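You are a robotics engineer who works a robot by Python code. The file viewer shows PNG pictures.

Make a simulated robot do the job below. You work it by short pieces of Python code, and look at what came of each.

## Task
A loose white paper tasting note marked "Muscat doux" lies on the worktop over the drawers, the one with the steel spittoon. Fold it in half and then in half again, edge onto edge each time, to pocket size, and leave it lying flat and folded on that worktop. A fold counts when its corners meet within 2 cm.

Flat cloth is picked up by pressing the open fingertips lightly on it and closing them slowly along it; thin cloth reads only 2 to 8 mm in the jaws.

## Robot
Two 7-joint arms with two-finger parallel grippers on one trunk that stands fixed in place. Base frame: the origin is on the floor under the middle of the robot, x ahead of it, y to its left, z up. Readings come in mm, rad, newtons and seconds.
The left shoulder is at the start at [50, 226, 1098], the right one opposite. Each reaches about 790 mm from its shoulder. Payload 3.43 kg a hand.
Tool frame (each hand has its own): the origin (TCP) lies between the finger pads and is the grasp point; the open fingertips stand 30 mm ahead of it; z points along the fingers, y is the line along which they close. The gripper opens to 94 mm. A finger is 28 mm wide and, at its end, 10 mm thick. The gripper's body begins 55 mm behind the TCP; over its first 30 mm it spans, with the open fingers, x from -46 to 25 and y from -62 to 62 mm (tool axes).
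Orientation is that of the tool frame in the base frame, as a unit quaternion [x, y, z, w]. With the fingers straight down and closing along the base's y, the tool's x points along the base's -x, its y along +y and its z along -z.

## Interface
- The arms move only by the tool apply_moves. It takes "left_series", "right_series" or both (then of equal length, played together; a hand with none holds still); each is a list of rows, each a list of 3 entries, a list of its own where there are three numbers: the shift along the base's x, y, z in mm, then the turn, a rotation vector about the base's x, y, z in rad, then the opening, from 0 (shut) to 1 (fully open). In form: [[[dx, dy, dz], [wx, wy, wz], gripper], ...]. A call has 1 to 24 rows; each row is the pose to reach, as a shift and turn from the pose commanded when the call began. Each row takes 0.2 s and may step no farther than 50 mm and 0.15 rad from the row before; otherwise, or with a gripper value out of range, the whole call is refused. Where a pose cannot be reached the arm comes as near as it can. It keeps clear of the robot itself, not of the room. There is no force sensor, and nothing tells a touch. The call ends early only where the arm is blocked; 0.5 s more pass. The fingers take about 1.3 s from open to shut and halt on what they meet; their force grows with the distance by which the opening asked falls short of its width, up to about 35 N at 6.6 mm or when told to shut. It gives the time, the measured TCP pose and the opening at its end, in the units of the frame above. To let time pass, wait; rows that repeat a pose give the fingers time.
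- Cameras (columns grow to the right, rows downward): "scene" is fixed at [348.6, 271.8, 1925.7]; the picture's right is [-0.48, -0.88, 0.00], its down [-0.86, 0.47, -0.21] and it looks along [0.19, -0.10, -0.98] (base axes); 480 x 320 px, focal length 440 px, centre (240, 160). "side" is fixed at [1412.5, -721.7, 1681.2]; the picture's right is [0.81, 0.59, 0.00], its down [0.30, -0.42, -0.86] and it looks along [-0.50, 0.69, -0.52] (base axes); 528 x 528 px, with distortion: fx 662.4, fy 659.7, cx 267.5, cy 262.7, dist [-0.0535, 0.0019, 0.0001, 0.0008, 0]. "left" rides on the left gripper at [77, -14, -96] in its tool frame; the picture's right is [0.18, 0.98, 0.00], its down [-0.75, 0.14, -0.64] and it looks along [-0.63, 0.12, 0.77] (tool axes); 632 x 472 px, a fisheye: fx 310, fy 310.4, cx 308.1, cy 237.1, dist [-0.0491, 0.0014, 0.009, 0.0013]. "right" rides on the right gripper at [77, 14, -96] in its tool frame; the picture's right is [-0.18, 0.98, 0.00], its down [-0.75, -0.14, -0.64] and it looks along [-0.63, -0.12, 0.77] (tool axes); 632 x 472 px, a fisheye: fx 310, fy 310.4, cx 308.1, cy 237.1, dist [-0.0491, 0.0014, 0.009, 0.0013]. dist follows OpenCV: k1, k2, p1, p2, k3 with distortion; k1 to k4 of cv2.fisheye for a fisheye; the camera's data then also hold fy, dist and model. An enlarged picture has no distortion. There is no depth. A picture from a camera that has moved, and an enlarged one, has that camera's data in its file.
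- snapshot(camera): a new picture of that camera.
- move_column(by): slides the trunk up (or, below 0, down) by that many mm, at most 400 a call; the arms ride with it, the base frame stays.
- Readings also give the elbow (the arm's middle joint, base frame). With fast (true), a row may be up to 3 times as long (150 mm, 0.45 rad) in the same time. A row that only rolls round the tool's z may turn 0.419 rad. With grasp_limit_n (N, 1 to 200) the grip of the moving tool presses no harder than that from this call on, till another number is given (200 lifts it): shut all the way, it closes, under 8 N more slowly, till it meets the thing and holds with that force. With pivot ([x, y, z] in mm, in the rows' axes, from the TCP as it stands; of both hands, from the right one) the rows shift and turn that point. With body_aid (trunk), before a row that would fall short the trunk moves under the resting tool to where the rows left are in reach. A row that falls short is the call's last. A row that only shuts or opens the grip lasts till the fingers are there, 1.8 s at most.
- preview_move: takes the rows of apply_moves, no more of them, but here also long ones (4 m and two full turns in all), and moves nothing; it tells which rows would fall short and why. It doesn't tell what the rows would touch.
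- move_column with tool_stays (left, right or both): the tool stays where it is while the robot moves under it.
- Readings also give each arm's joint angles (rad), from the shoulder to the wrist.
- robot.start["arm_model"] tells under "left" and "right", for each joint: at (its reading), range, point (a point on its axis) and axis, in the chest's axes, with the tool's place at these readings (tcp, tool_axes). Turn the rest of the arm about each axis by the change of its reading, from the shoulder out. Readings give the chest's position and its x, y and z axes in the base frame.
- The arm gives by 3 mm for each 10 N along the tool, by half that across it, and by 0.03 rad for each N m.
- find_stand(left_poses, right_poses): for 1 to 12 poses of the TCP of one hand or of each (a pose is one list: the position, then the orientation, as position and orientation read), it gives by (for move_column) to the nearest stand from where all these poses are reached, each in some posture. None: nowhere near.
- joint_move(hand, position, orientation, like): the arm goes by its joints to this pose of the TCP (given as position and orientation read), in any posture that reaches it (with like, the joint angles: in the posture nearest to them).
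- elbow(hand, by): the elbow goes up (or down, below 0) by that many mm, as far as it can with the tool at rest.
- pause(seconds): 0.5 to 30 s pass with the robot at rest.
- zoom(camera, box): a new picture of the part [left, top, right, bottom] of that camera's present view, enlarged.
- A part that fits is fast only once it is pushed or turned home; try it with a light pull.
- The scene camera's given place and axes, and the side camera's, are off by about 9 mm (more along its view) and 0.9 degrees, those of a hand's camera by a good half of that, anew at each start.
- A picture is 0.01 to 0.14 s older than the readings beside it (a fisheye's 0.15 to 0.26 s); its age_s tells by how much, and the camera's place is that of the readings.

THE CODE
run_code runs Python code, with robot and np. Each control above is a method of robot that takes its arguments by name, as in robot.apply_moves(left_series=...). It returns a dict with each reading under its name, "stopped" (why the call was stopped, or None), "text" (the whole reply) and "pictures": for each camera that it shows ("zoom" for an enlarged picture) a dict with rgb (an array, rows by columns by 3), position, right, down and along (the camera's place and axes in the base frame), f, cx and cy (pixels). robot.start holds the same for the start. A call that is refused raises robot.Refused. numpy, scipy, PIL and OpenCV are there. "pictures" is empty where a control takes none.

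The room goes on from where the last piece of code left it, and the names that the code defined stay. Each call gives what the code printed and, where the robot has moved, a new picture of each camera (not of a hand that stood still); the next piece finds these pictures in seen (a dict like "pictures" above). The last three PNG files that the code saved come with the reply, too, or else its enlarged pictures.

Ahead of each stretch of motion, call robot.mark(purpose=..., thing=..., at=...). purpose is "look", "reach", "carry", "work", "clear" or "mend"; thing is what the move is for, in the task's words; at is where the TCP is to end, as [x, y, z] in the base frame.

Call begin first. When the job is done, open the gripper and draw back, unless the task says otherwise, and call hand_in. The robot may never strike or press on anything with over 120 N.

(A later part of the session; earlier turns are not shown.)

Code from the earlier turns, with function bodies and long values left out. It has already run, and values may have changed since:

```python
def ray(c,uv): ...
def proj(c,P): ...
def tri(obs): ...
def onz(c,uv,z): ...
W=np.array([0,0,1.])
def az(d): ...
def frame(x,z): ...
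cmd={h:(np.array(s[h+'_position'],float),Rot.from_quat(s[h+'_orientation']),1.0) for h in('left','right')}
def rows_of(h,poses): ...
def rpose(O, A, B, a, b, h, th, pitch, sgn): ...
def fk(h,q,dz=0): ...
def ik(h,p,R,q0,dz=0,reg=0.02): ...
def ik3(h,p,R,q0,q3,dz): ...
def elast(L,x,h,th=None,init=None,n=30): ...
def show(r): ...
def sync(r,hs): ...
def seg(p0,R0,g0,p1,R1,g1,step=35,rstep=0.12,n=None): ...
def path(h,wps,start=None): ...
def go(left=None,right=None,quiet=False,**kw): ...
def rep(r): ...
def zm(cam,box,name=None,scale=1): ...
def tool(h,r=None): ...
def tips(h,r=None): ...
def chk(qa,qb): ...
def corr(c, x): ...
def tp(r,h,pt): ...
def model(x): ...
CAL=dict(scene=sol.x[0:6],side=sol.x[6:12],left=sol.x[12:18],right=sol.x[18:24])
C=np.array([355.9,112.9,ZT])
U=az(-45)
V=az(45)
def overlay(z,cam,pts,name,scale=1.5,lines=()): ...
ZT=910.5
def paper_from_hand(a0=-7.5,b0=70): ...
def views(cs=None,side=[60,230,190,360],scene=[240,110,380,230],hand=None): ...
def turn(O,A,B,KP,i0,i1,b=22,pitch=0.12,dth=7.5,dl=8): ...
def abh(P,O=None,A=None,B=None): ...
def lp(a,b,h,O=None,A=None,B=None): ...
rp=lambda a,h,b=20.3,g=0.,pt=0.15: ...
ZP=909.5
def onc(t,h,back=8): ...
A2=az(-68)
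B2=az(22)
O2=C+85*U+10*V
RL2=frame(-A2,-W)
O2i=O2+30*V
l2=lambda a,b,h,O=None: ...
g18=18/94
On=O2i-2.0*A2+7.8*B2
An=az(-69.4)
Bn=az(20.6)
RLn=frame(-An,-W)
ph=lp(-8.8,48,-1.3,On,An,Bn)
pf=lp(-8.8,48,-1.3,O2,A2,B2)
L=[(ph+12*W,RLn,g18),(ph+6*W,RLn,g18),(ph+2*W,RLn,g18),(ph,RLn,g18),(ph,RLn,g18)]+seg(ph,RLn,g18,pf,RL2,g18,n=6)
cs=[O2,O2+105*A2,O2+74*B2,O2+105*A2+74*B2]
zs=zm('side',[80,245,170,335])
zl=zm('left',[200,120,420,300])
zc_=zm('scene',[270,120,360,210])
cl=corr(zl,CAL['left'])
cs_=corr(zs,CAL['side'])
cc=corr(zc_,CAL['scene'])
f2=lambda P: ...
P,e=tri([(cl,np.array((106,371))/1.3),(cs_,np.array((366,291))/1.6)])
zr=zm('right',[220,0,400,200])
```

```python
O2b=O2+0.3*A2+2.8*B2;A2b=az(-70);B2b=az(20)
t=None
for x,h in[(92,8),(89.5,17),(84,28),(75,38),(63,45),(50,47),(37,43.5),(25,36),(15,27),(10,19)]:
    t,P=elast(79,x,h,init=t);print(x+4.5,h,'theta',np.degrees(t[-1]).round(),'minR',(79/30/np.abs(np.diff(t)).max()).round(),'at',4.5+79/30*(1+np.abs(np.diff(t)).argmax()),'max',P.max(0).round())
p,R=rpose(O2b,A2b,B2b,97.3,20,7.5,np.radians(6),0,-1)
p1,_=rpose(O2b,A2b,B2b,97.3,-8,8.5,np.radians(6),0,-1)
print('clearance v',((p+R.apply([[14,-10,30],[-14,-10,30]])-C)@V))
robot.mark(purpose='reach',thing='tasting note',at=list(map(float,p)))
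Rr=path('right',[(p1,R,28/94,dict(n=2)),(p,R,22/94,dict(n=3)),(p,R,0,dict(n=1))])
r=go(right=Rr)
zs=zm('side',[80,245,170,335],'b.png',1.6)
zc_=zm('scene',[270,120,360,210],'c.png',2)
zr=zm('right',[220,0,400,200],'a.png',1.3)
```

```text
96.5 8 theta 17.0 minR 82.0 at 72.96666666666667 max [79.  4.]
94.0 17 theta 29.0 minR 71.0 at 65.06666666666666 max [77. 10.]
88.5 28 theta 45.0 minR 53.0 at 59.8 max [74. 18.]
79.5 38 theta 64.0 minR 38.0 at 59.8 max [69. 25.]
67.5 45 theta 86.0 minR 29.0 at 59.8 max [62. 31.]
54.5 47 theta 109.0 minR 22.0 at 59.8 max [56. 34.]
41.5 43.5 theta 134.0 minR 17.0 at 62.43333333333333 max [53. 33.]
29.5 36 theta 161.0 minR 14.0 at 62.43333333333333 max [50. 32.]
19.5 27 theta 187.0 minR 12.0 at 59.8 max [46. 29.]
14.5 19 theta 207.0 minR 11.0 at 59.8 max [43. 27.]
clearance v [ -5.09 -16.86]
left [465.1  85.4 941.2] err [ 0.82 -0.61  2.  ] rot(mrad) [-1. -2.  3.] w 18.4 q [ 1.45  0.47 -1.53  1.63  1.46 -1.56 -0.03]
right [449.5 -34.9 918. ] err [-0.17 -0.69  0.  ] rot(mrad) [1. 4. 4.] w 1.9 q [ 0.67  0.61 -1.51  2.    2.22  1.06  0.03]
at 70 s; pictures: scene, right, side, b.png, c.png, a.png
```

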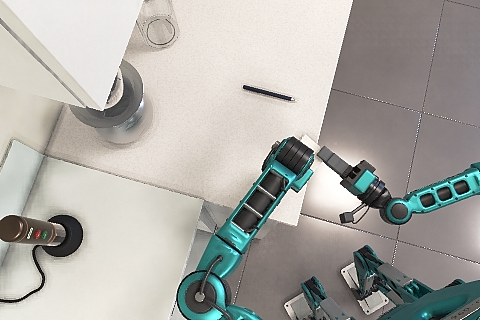

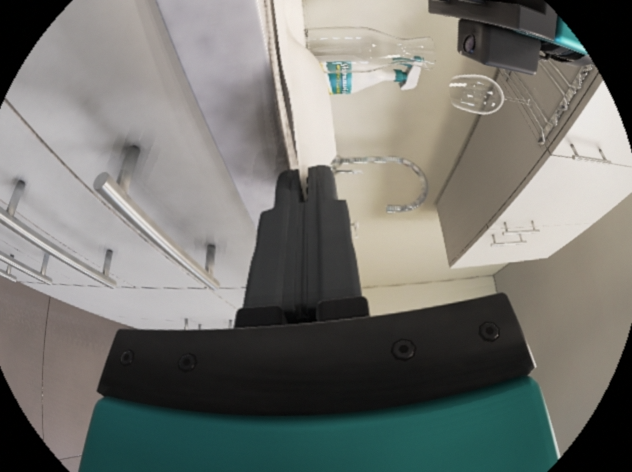

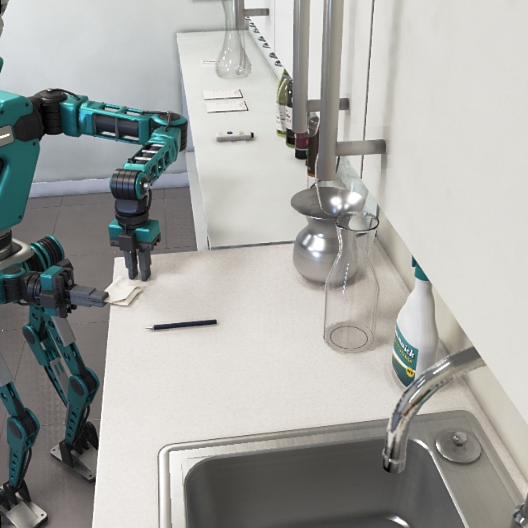

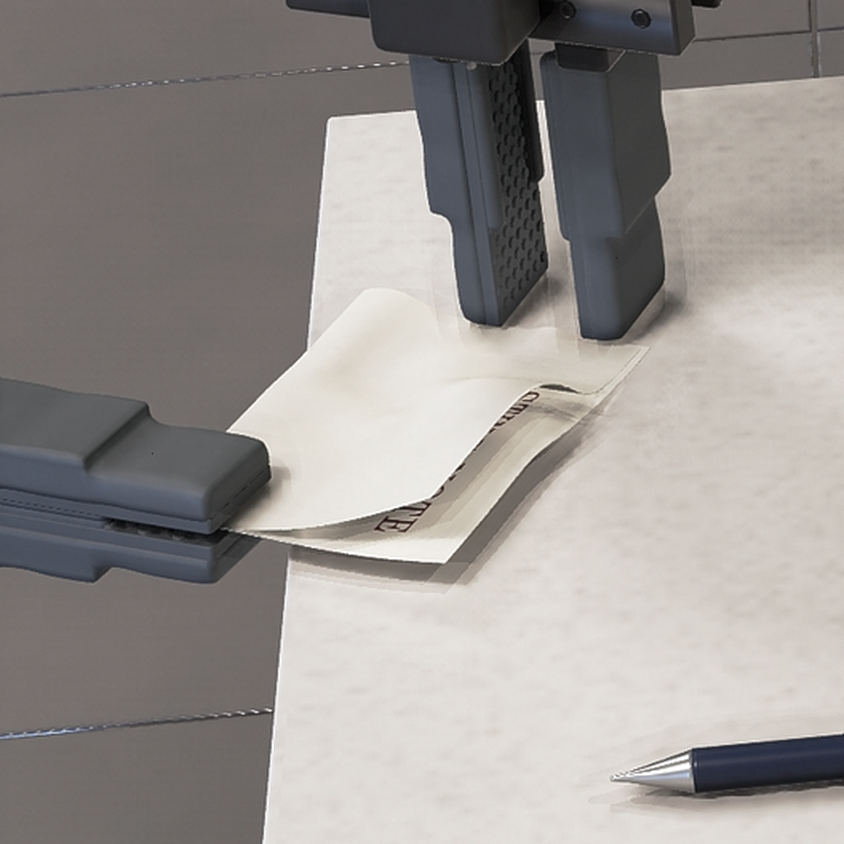

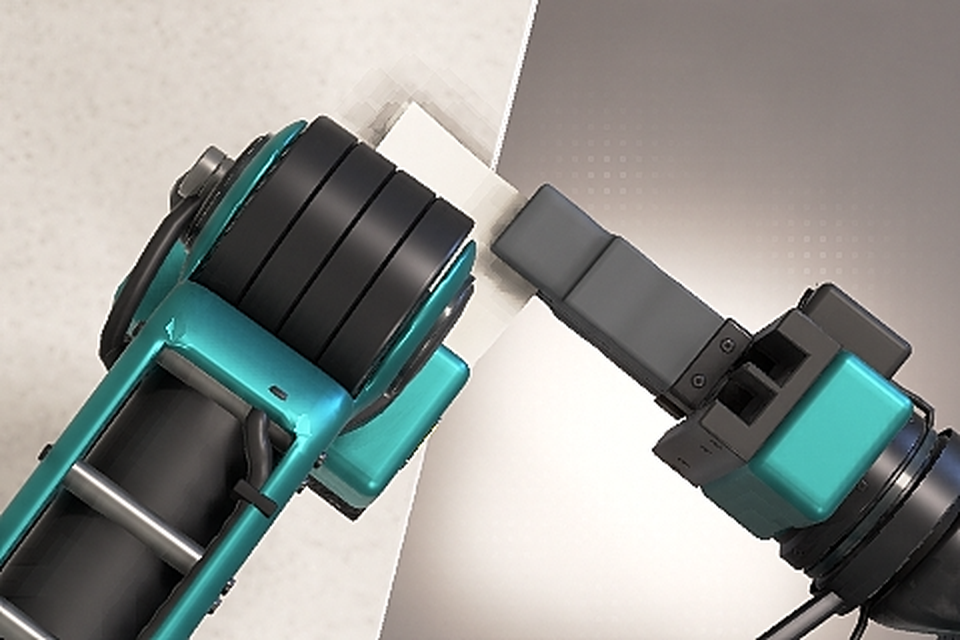

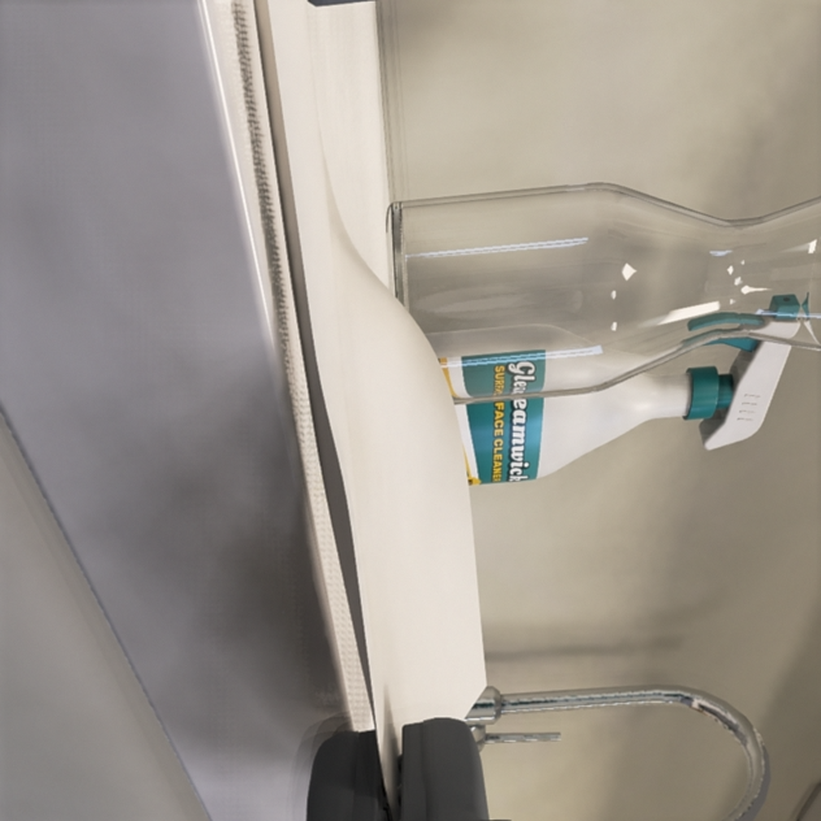

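```python
O2,A2,B2=O2b,A2b,B2b;RL2=frame(-A2,-W)
l2=lambda a,b,h:lp(a,b,h,O2,A2,B2)
f2=lambda P:abh(P,O2,A2,B2)
robot.mark(purpose='work',thing='tasting note, second fold',at=list(map(float,l2(32,51,0))))
p0=cmd['left'][0];print(f2(p0))
L=[(p0+7*W,RL2,g18),(l2(-6,47,17),RL2,g18),(l2(8,49,26),RL2,g18),(l2(25,51,27),RL2,g18),(l2(32,51,20),RL2,g18),(l2(32,51,12),RL2,g18),(l2(32,51,5),RL2,g18),(l2(32,51,-0.7),RL2,g18)]
r=go(left=L)
zs=zm('side',[80,245,170,335],'b.png',1.6)
zl=zm('left',[180,70,440,290],'c.png',1.3)
zr=zm('right',[220,0,400,200],'a.png',1.3)
```

```text
[-10.67  44.85  28.7 ]
left [483.9  48.  941.7] err [-0.75 -0.01  1.9 ] rot(mrad) [-2. -3.  1.] w 18.4 q [ 1.45  0.33 -1.52  1.47  1.45 -1.57 -0.09]
right [449.4 -34.9 918.2] err [-0.27 -0.69  0.2 ] rot(mrad) [1. 4. 4.] w 1.9 q [ 0.67  0.61 -1.51  2.    2.22  1.06  0.03]
at 72 s; pictures: scene, left, side, b.png, c.png, a.png
```

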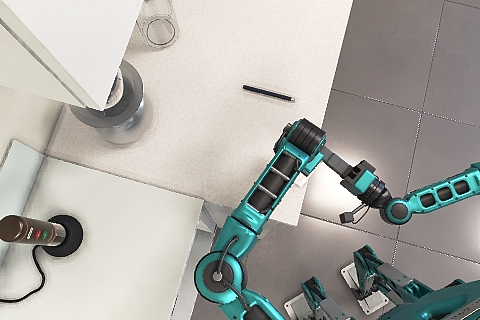

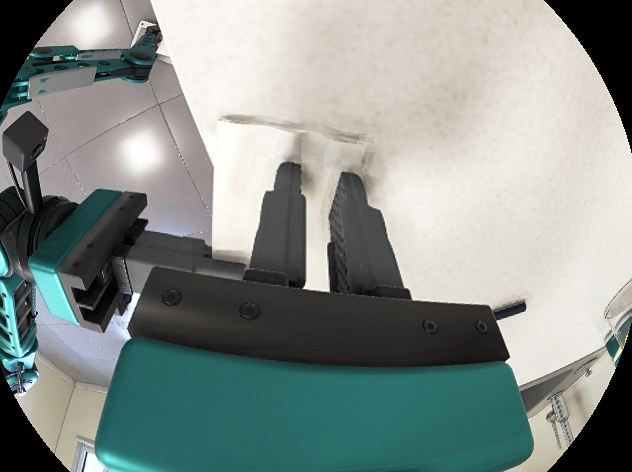

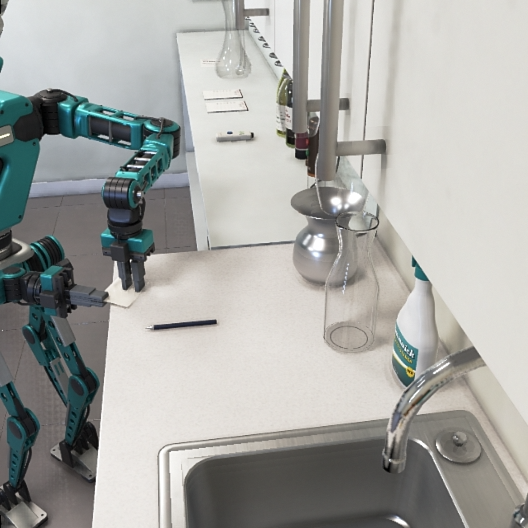

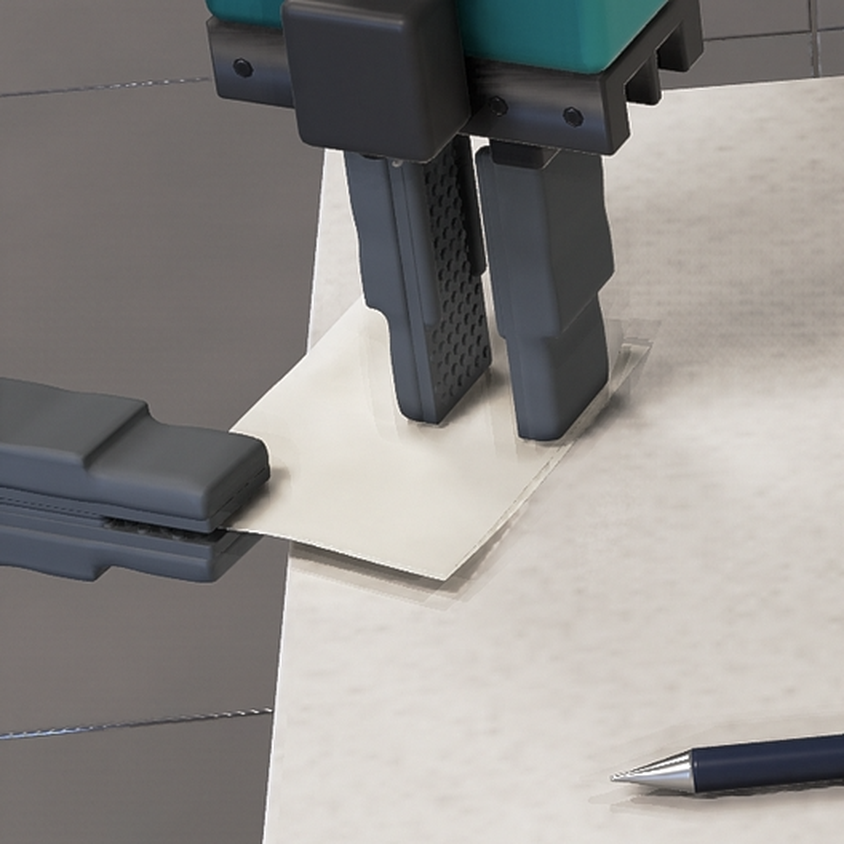

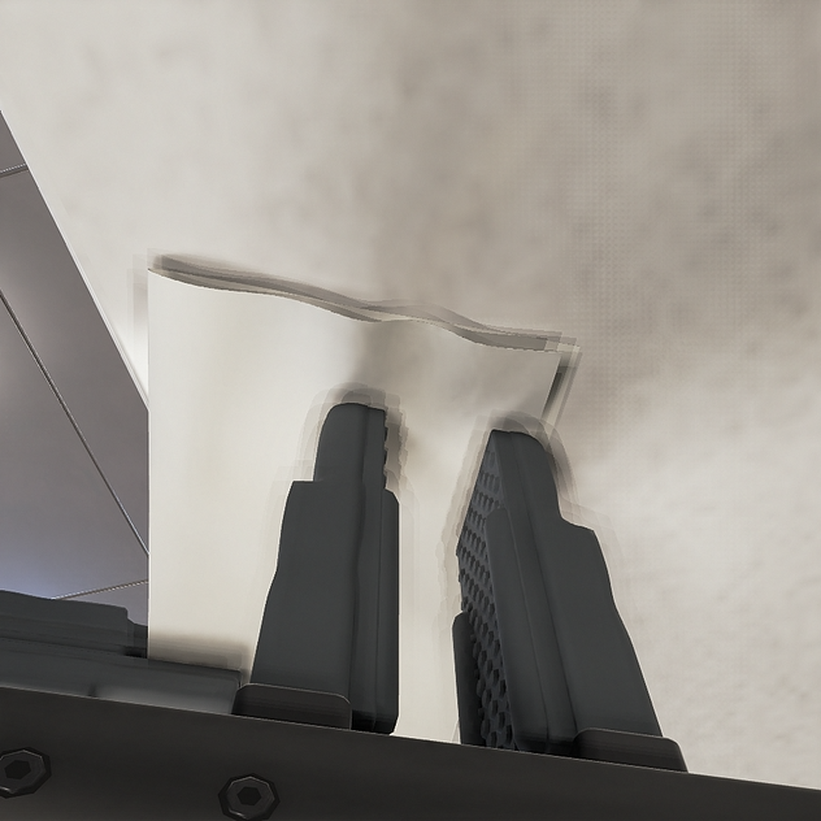

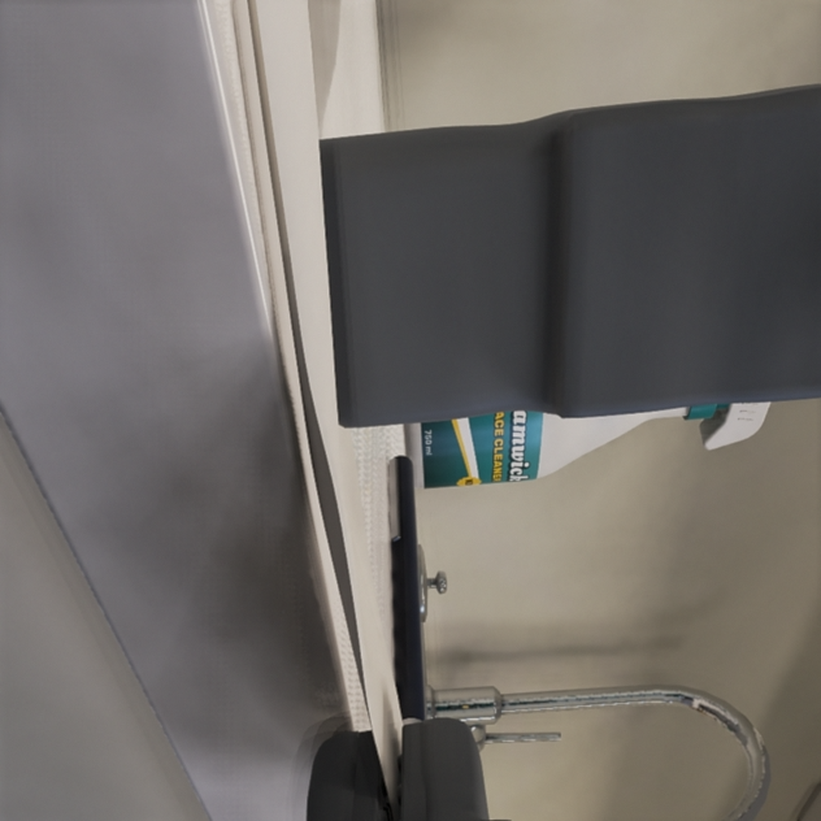

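```python
def arcpt(t,s0=45.5,La=18,st=33.3):
    t=np.radians(t);R=La/t
    return (s0+R*np.sin(t)+st*np.cos(t),0.3+R*(1-np.cos(t))+st*np.sin(t),np.degrees(t))
KP2=np.array([(97.3,7.5,6),(95.6,11.5,15)]+[arcpt(t) for t in(28,42,56,70,85)]);print(KP2)
T=turn(O2,A2,B2,KP2,0,6,b=20,pitch=0.15)
full=T[1::2]+[(*rpose(O2,A2,B2,a,20,h,np.radians(t),0.15*(t/180)**2,-1),0.) for a,h,t in((48,44,115),(32,37,148),(20,27,172),(13,12,180))]
print(robot.preview_move(right_series=rows_of('right',full))['text'])
robot.mark(purpose='work',thing='tasting note, second fold',at=list(map(float,T[-1][0])))
r=go(right=T)
zs=zm('side',[85,235,175,325],'b.png',1.6)
zl=zm('left',[180,70,440,290],'c.png',1.3)
zr=zm('right',[220,20,440,220],'a.png',1.3)
```

```text
[[97.3   7.5   6.  ]
 [95.6  11.5  15.  ]
 [92.19 20.24 28.  ]
 [86.68 28.89 42.  ]
 [79.39 36.03 56.  ]
 [70.73 41.29 70.  ]
 [60.49 44.55 85.  ]]
every row is in reach
left [483.8  47.6 941.8] err [-0.85 -0.41  2.  ] rot(mrad) [-6. -1. -4.] w 17.5 q [ 1.45  0.34 -1.51  1.47  1.45 -1.57 -0.09]
right [438.1  -0.4 957.4] err [ 1.01 -0.78  1.35] rot(mrad) [ 3.  2. -2.] w 1.9 q [ 1.02  0.5  -1.8   2.09  2.47  1.35 -1.34]
at 75 s; pictures: scene, right, side, b.png, c.png, a.png
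```

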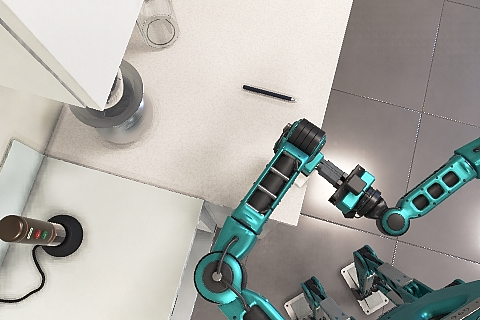

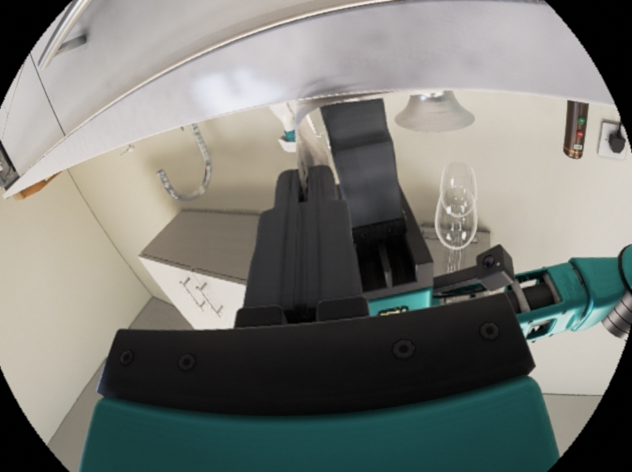

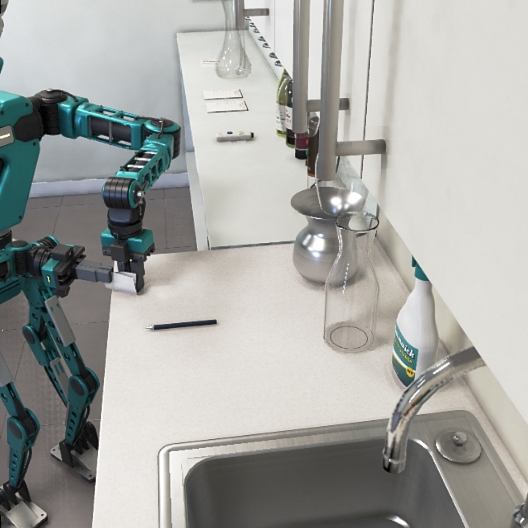

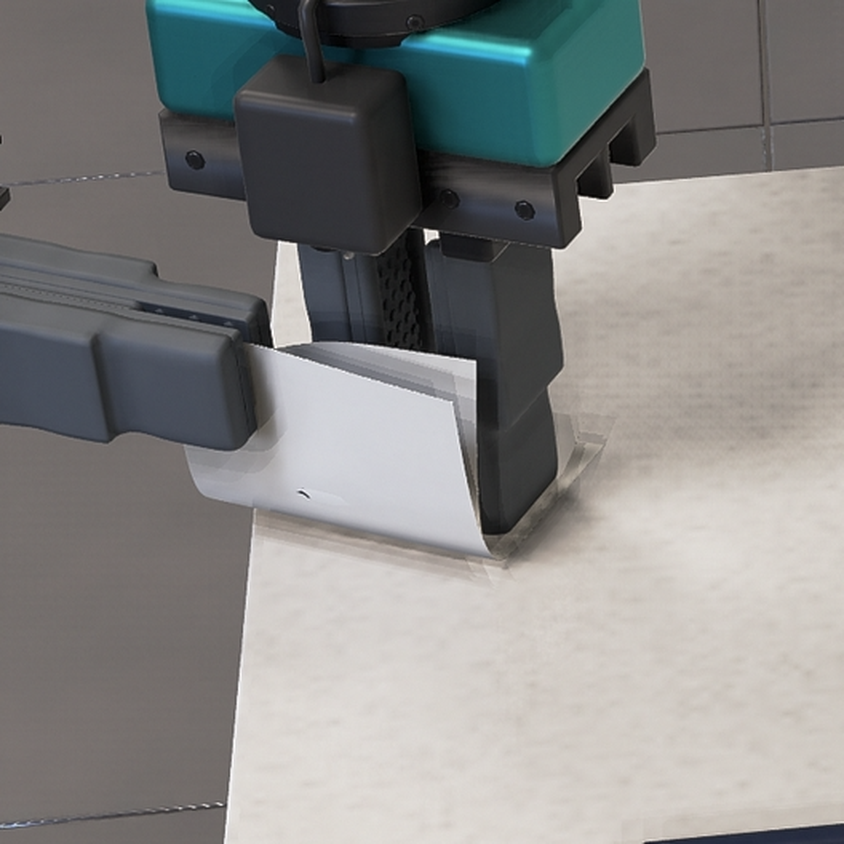

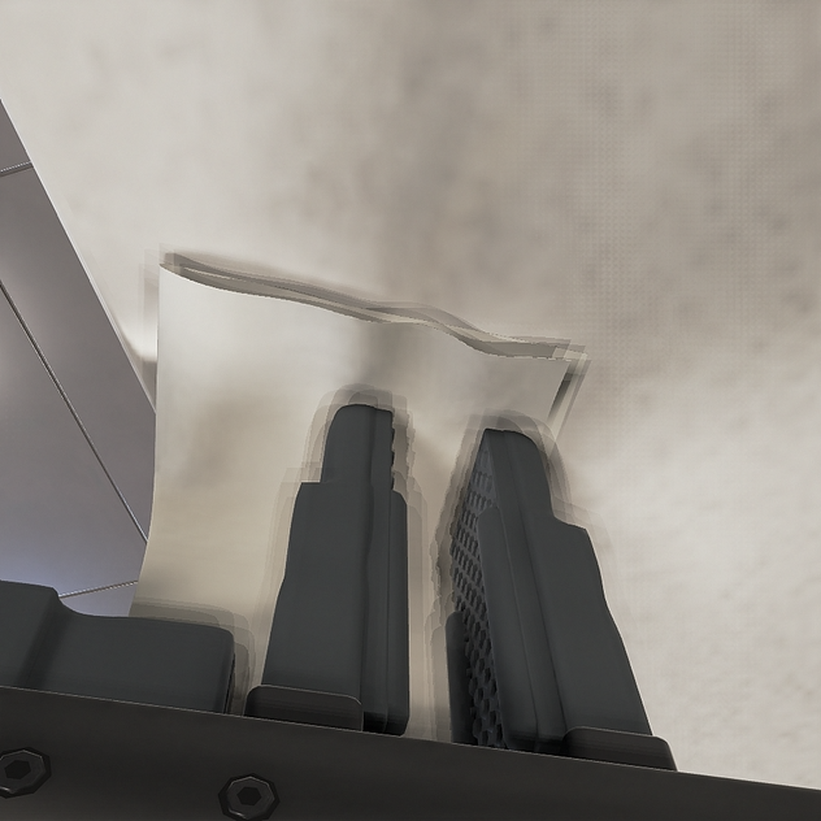

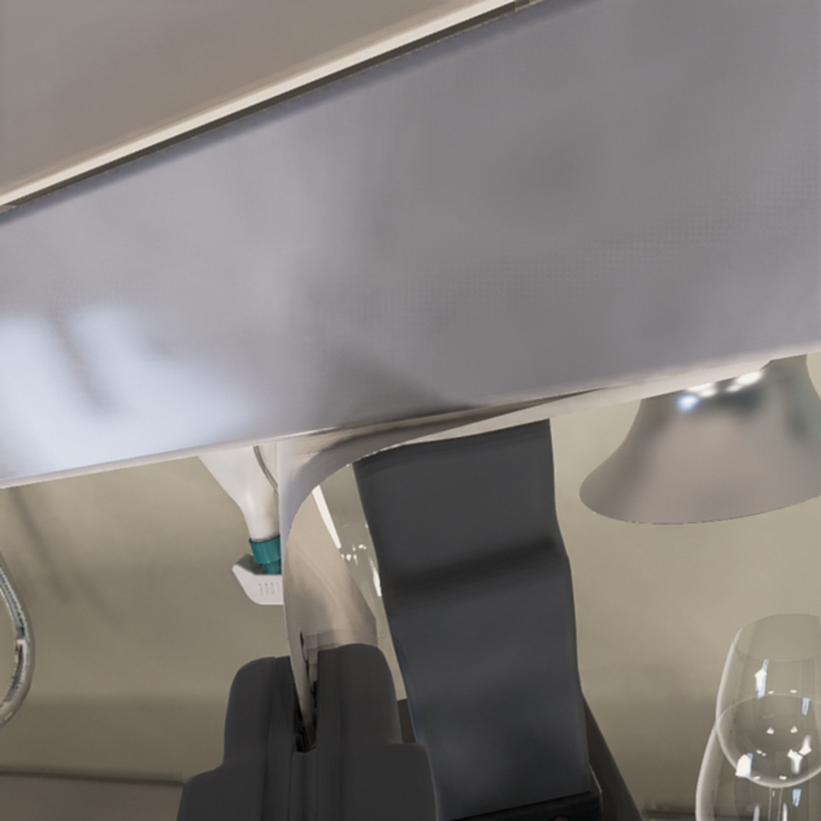

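```python
L=[(l2(31.5,51,5),RL2,g18),(l2(27,51,14),RL2,g18),(l2(12,50,19),RL2,g18),(l2(-4,49,18),RL2,g18),(l2(-8.5,49,14),RL2,g18),(l2(-9,49,12),RL2,g18)]
r=go(left=L)
zs=zm('side',[85,235,175,325],'b.png',1.6)
zl=zm('left',[190,130,410,310],'c.png',1.5)
print(f2(tips('left'))[[1,5]])
```

```text
left [468.8  85.9 952.5] err [0.05 0.05 0.  ] rot(mrad) [-4. -2. -1.] w 17.5 q [ 1.46  0.47 -1.51  1.62  1.48 -1.58 -0.08]
right [438.3  -0.5 957.6] err [ 1.21 -0.88  1.55] rot(mrad) [ 2. -1. -0.] w 1.9 q [ 1.01  0.5  -1.8   2.09  2.46  1.35 -1.33]
[[ 5.1  40.32 12.06]
 [ 5.11 57.82 12.07]]
at 76 s; pictures: scene, left, side, b.png, c.png
```

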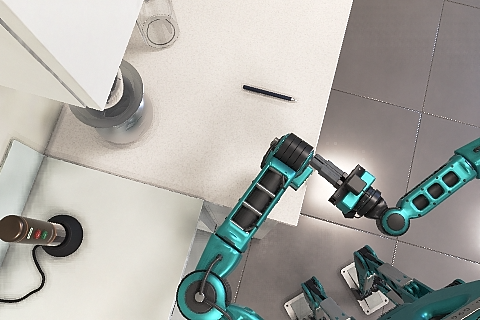

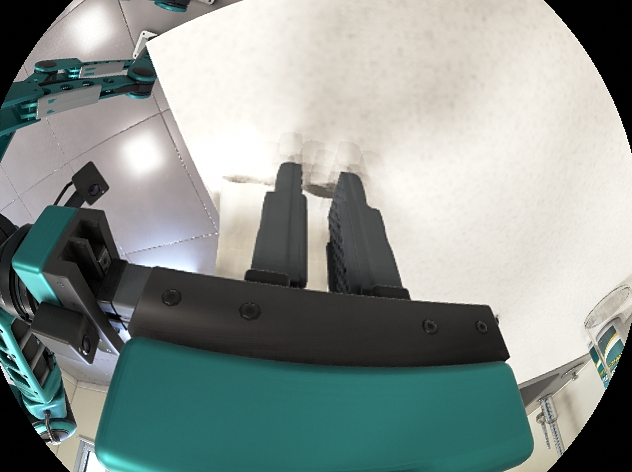

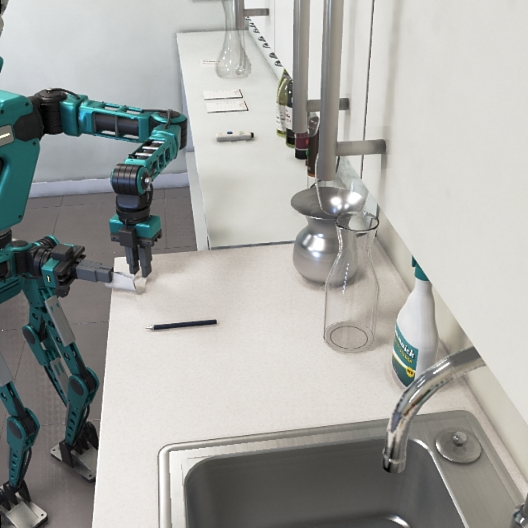

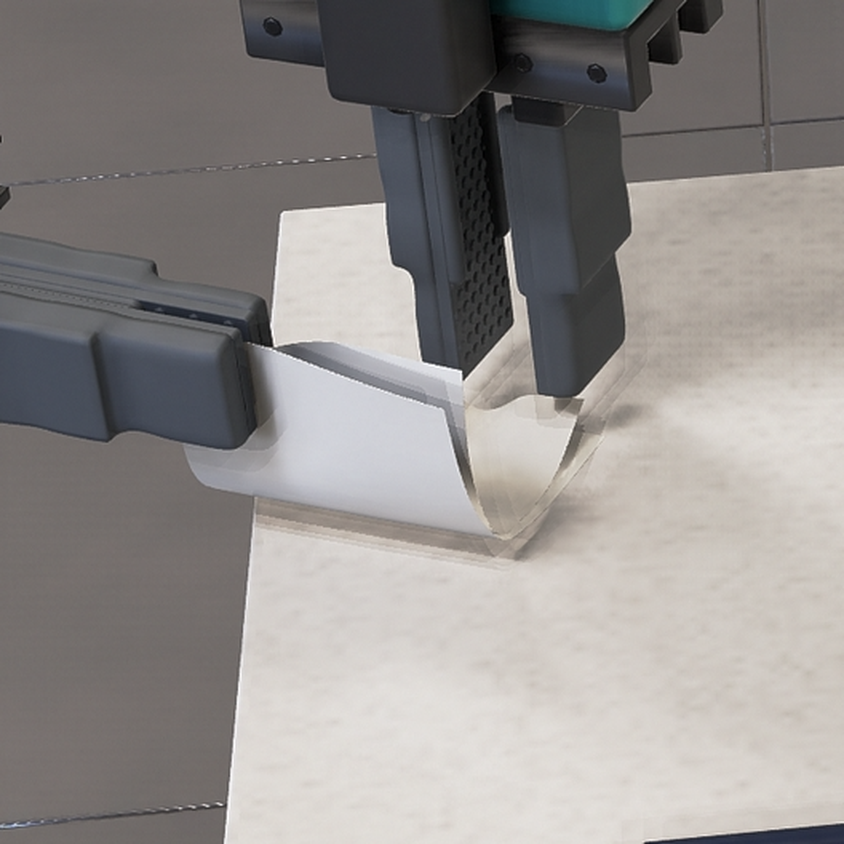

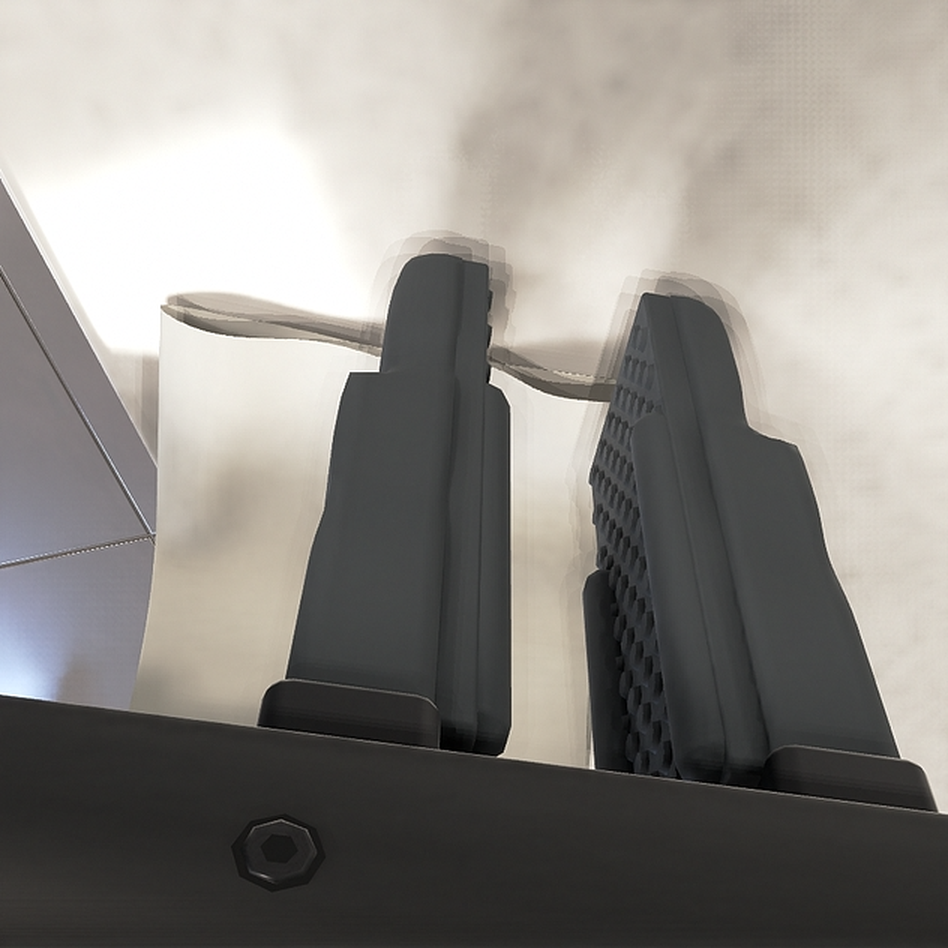

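```python
cl=corr(zl,CAL['left']);cs_=corr(zs,CAL['side'])
for nm,uv,z in(('crease',(161,305),ZP+1.5),('low35',(380,346),ZP+1),('up35',(380,355),ZP+3),('low46',(492,358),ZP+.5),('low60',(612,382),ZP+1),('up60',(606,401),ZP+5)):
    print(nm,f2(onz(cl,np.array(uv)/1.5,z)))
print('side low',f2(onz(cs_,np.array((603,432))/1.6,ZP)),'up',[f2(onz(cs_,np.array((583,399))/1.6,ZP+h)) for h in(4,8)])
print('finger corner seen',f2(onz(cl,np.array((589,481))/1.5,ZT+12.07)))
```

```text
crease [-3.66  1.84  0.5 ]
low35 [-2.74 31.16  0.  ]
up35 [-2.55 31.35  2.  ]
low46 [-3.51 46.56 -0.5 ]
low60 [-3.22 63.66  0.  ]
up60 [-2.49 62.74  4.  ]
side low [-2.07 70.81 -1.  ] up [array([-8.2 , 63.28,  3.  ]), array([-2.51, 66.4 ,  7.  ])]
finger corner seen [ 5.49 61.85 12.07]
at 76 s; pictures: none, as the robot has not moved
```

```python
L=[(l2(-12,49,7),RL2,g18),(l2(-12.4,49,2.5),RL2,g18),(l2(-12.4,49,-1.0),RL2,g18)]
r=go(left=L,quiet=True)
KP3=np.array([tuple(KP2[-1]),(52,45,103),(40,42,128),(28,36,153),(19,27,172),(13.5,18,180)])
T=turn(O2,A2,B2,KP3,0,5,b=20.5,pitch=0.15)
robot.mark(purpose='work',thing='tasting note, second fold',at=list(map(float,T[-1][0])))
r=go(right=T)
zs=zm('side',[95,240,175,320],'b.png',1.6)
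zl=zm('left',[170,140,390,310],'c.png',1.5)
zr=zm('right',[240,60,400,230],'a.png',1.3)
print(f2(tips('left'))[[1,5]],f2(tips('right'))[[0,1,7]])
```

```text
left [467.6  88.2 942. ] err [ 0.01 -0.85  2.5 ] rot(mrad) [-6. -1. -1.] w 17.7 q [ 1.44  0.48 -1.52  1.62  1.46 -1.57 -0.08]
right [422.1  44.4 932.9] err [ 0.31 -0.42 -0.08] rot(mrad) [-1. -3. -3.] w 1.9 q [ 1.33  0.2  -2.12  2.02  2.79  1.59 -2.74]
[[ 2.56 39.83  1.59]
 [ 2.58 57.53  1.57]] [[28.1  20.75 18.95]
 [ 0.1  20.84 18.9 ]
 [ 0.12 19.09  7.13]]
at 80 s; pictures: scene, right, left, side, b.png, c.png, a.png
```

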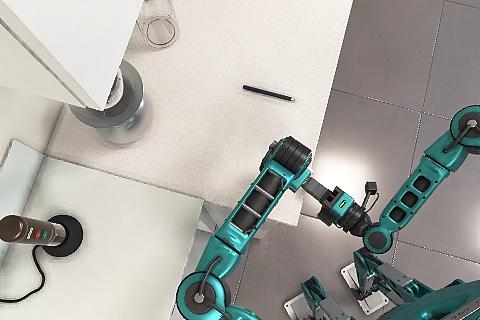

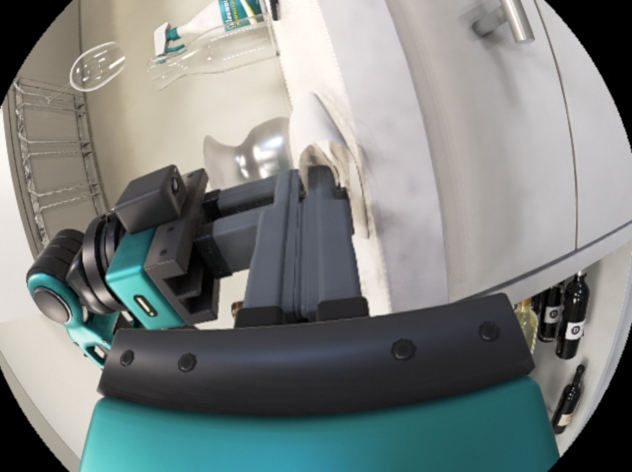

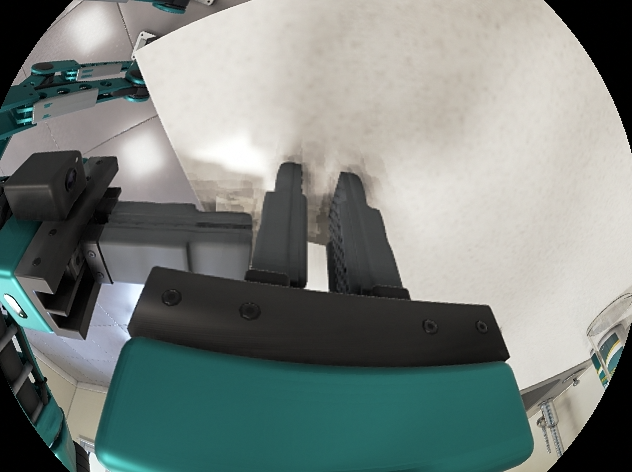

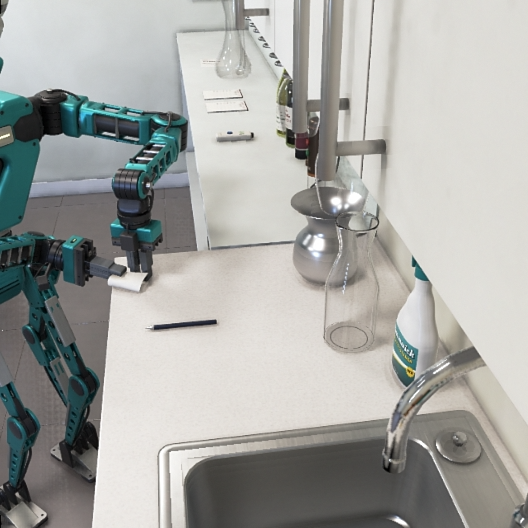

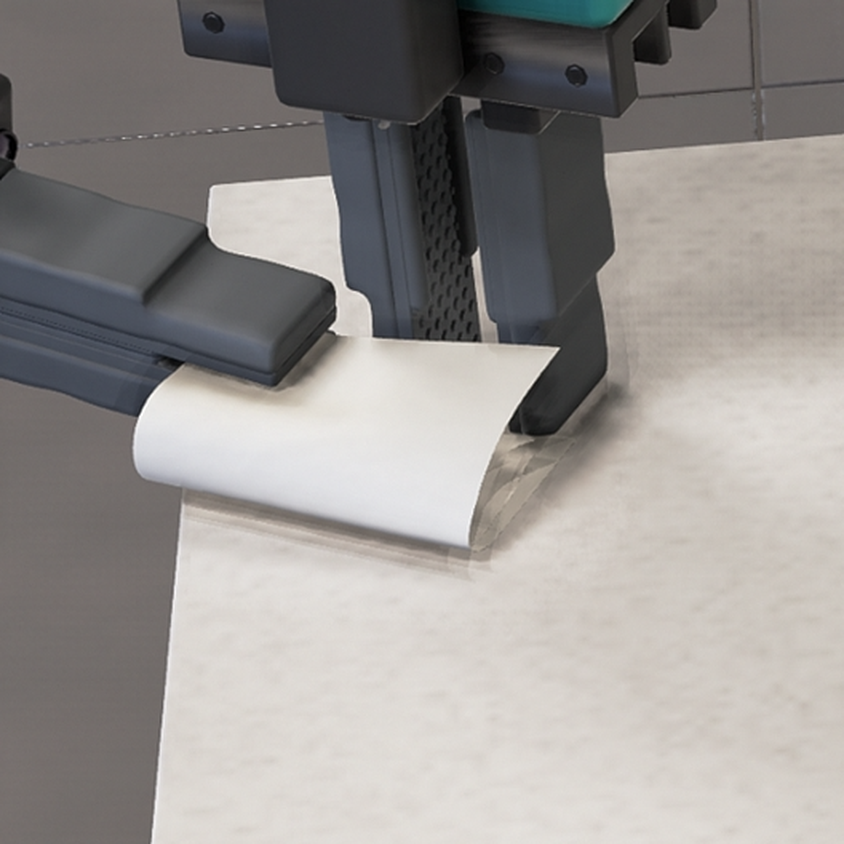

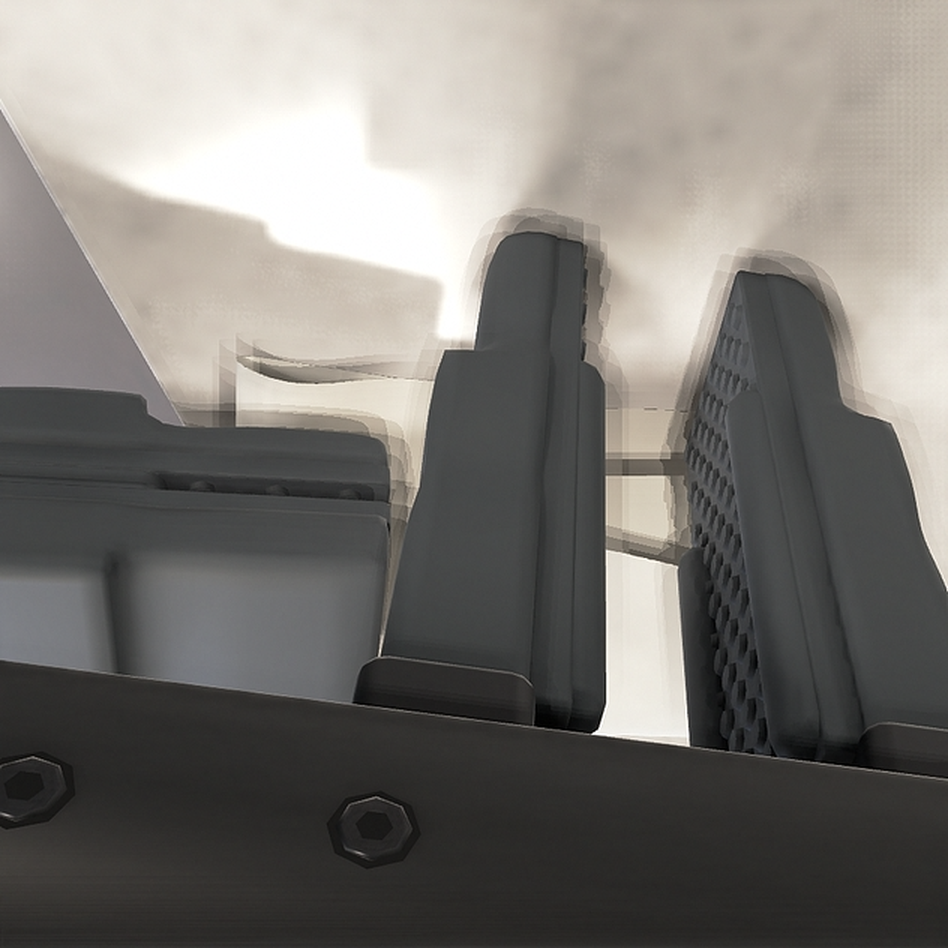

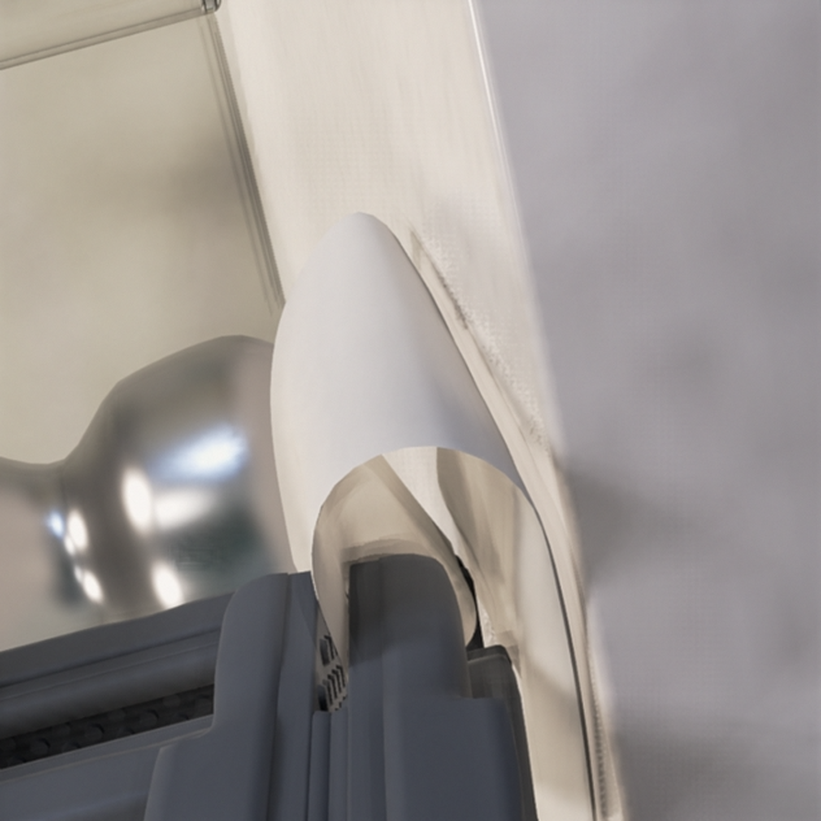

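```python
zs2=zm('side',[128,262,160,294],'b.png',1.6)
zr2=zm('right',[290,120,370,220],'a.png',1.4)
cl=corr(zl,CAL['left']);cs_=corr(zs,CAL['side'])
print('crease near',f2(onz(cl,np.array((237,360))/1.5,ZP+2)),'edge',f2(onz(cl,np.array((650,408))/1.5,ZP+1)))
for h in(4,8,12):print('inner',h,f2(onz(cl,np.array((650,474))/1.5,ZT+h)))
for h in(18,24):print('outer',h,f2(onz(cl,np.array((650,560))/1.5,ZT+h)),f2(onz(cs_,np.array((559,347))/1.6,ZT+h)))
```

```text
crease near [-1.75 -0.02  1.  ] edge [-4.05 53.32  0.  ]
inner 4 [ 3.7  54.92  4.  ]
inner 8 [ 0.7  54.17  8.  ]
inner 12 [-2.29 53.43 12.  ]
outer 18 [ 6.63 55.23 18.  ] [-4.77 68.47 18.  ]
outer 24 [ 1.42 53.96 24.  ] [ 3.91 73.2  24.  ]
at 80 s; pictures: b.png, a.png
```

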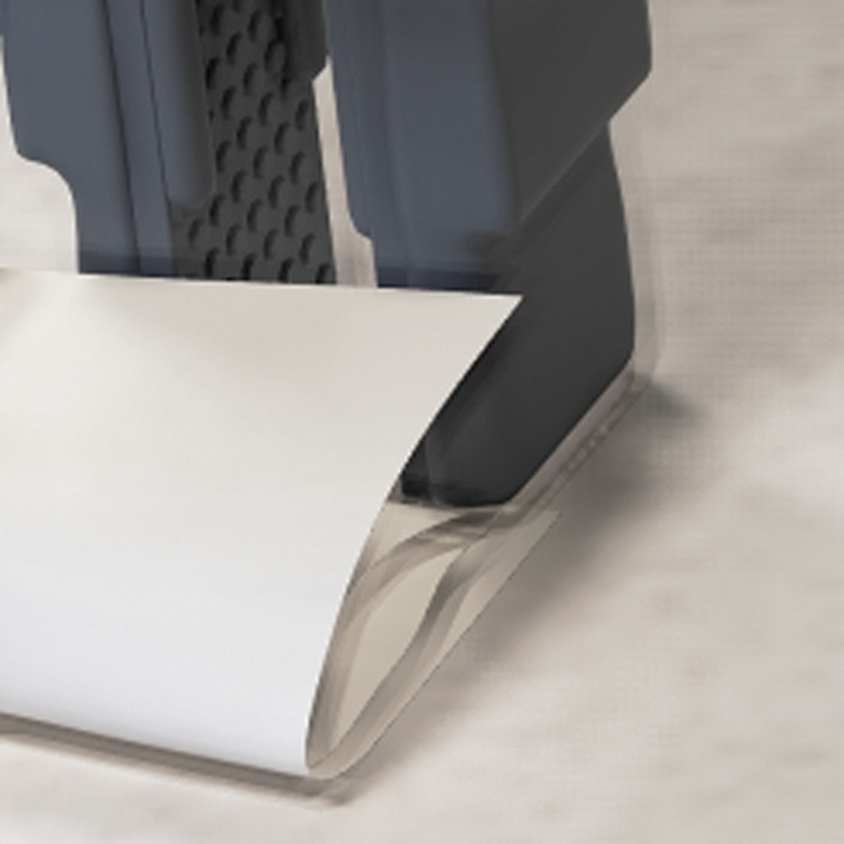

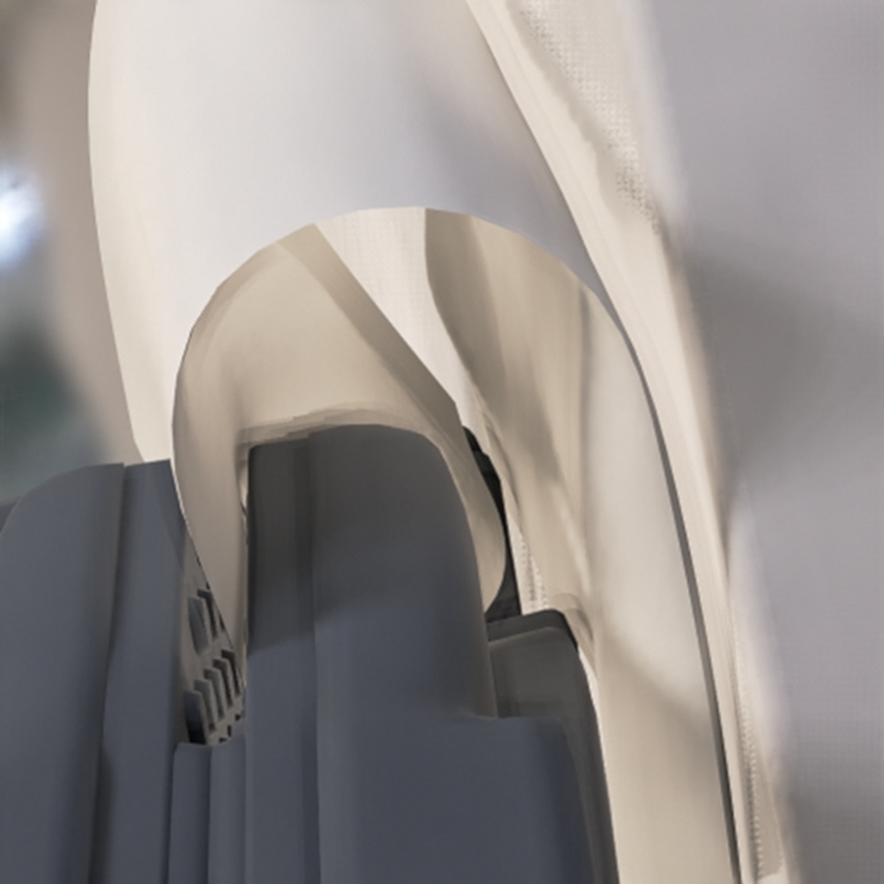

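```python
rp2=lambda a,h,b=20.5,g=0.,pt=0.15:(*rpose(O2,A2,B2,a,b,h,np.pi,pt,-1),g)
r=go(right=[rp2(10.5,17),rp2(10,14.5),rp2(10,10.8)])
zs2=zm('side',[110,252,165,307],'b.png',1.6)
zl=zm('left',[170,140,390,310],'c.png',1.3)
zr2=zm('right',[260,80,390,220],'a.png',1.3)
print(f2(tips('left'))[[1,5]],f2(tips('right'))[[0,1,7]])
```

```text
left [468.1  89.2 941.2] err [0.51 0.15 1.7 ] rot(mrad) [-6. -1. -1.] w 17.7 q [ 1.44  0.48 -1.52  1.62  1.46 -1.57 -0.08]
right [420.7  47.6 926.7] err [ 0.11 -0.51  0.92] rot(mrad) [ 5. -5. -5.] w 1.9 q [ 1.31  0.19 -2.12  2.    2.78  1.59 -2.73]
[[ 1.79 40.64  0.79]
 [ 1.81 58.34  0.77]] [[24.65 20.52 12.81]
 [-3.35 20.66 12.88]
 [-3.39 18.95  1.1 ]]
at 81 s; pictures: scene, right, side, b.png, c.png, a.png
```

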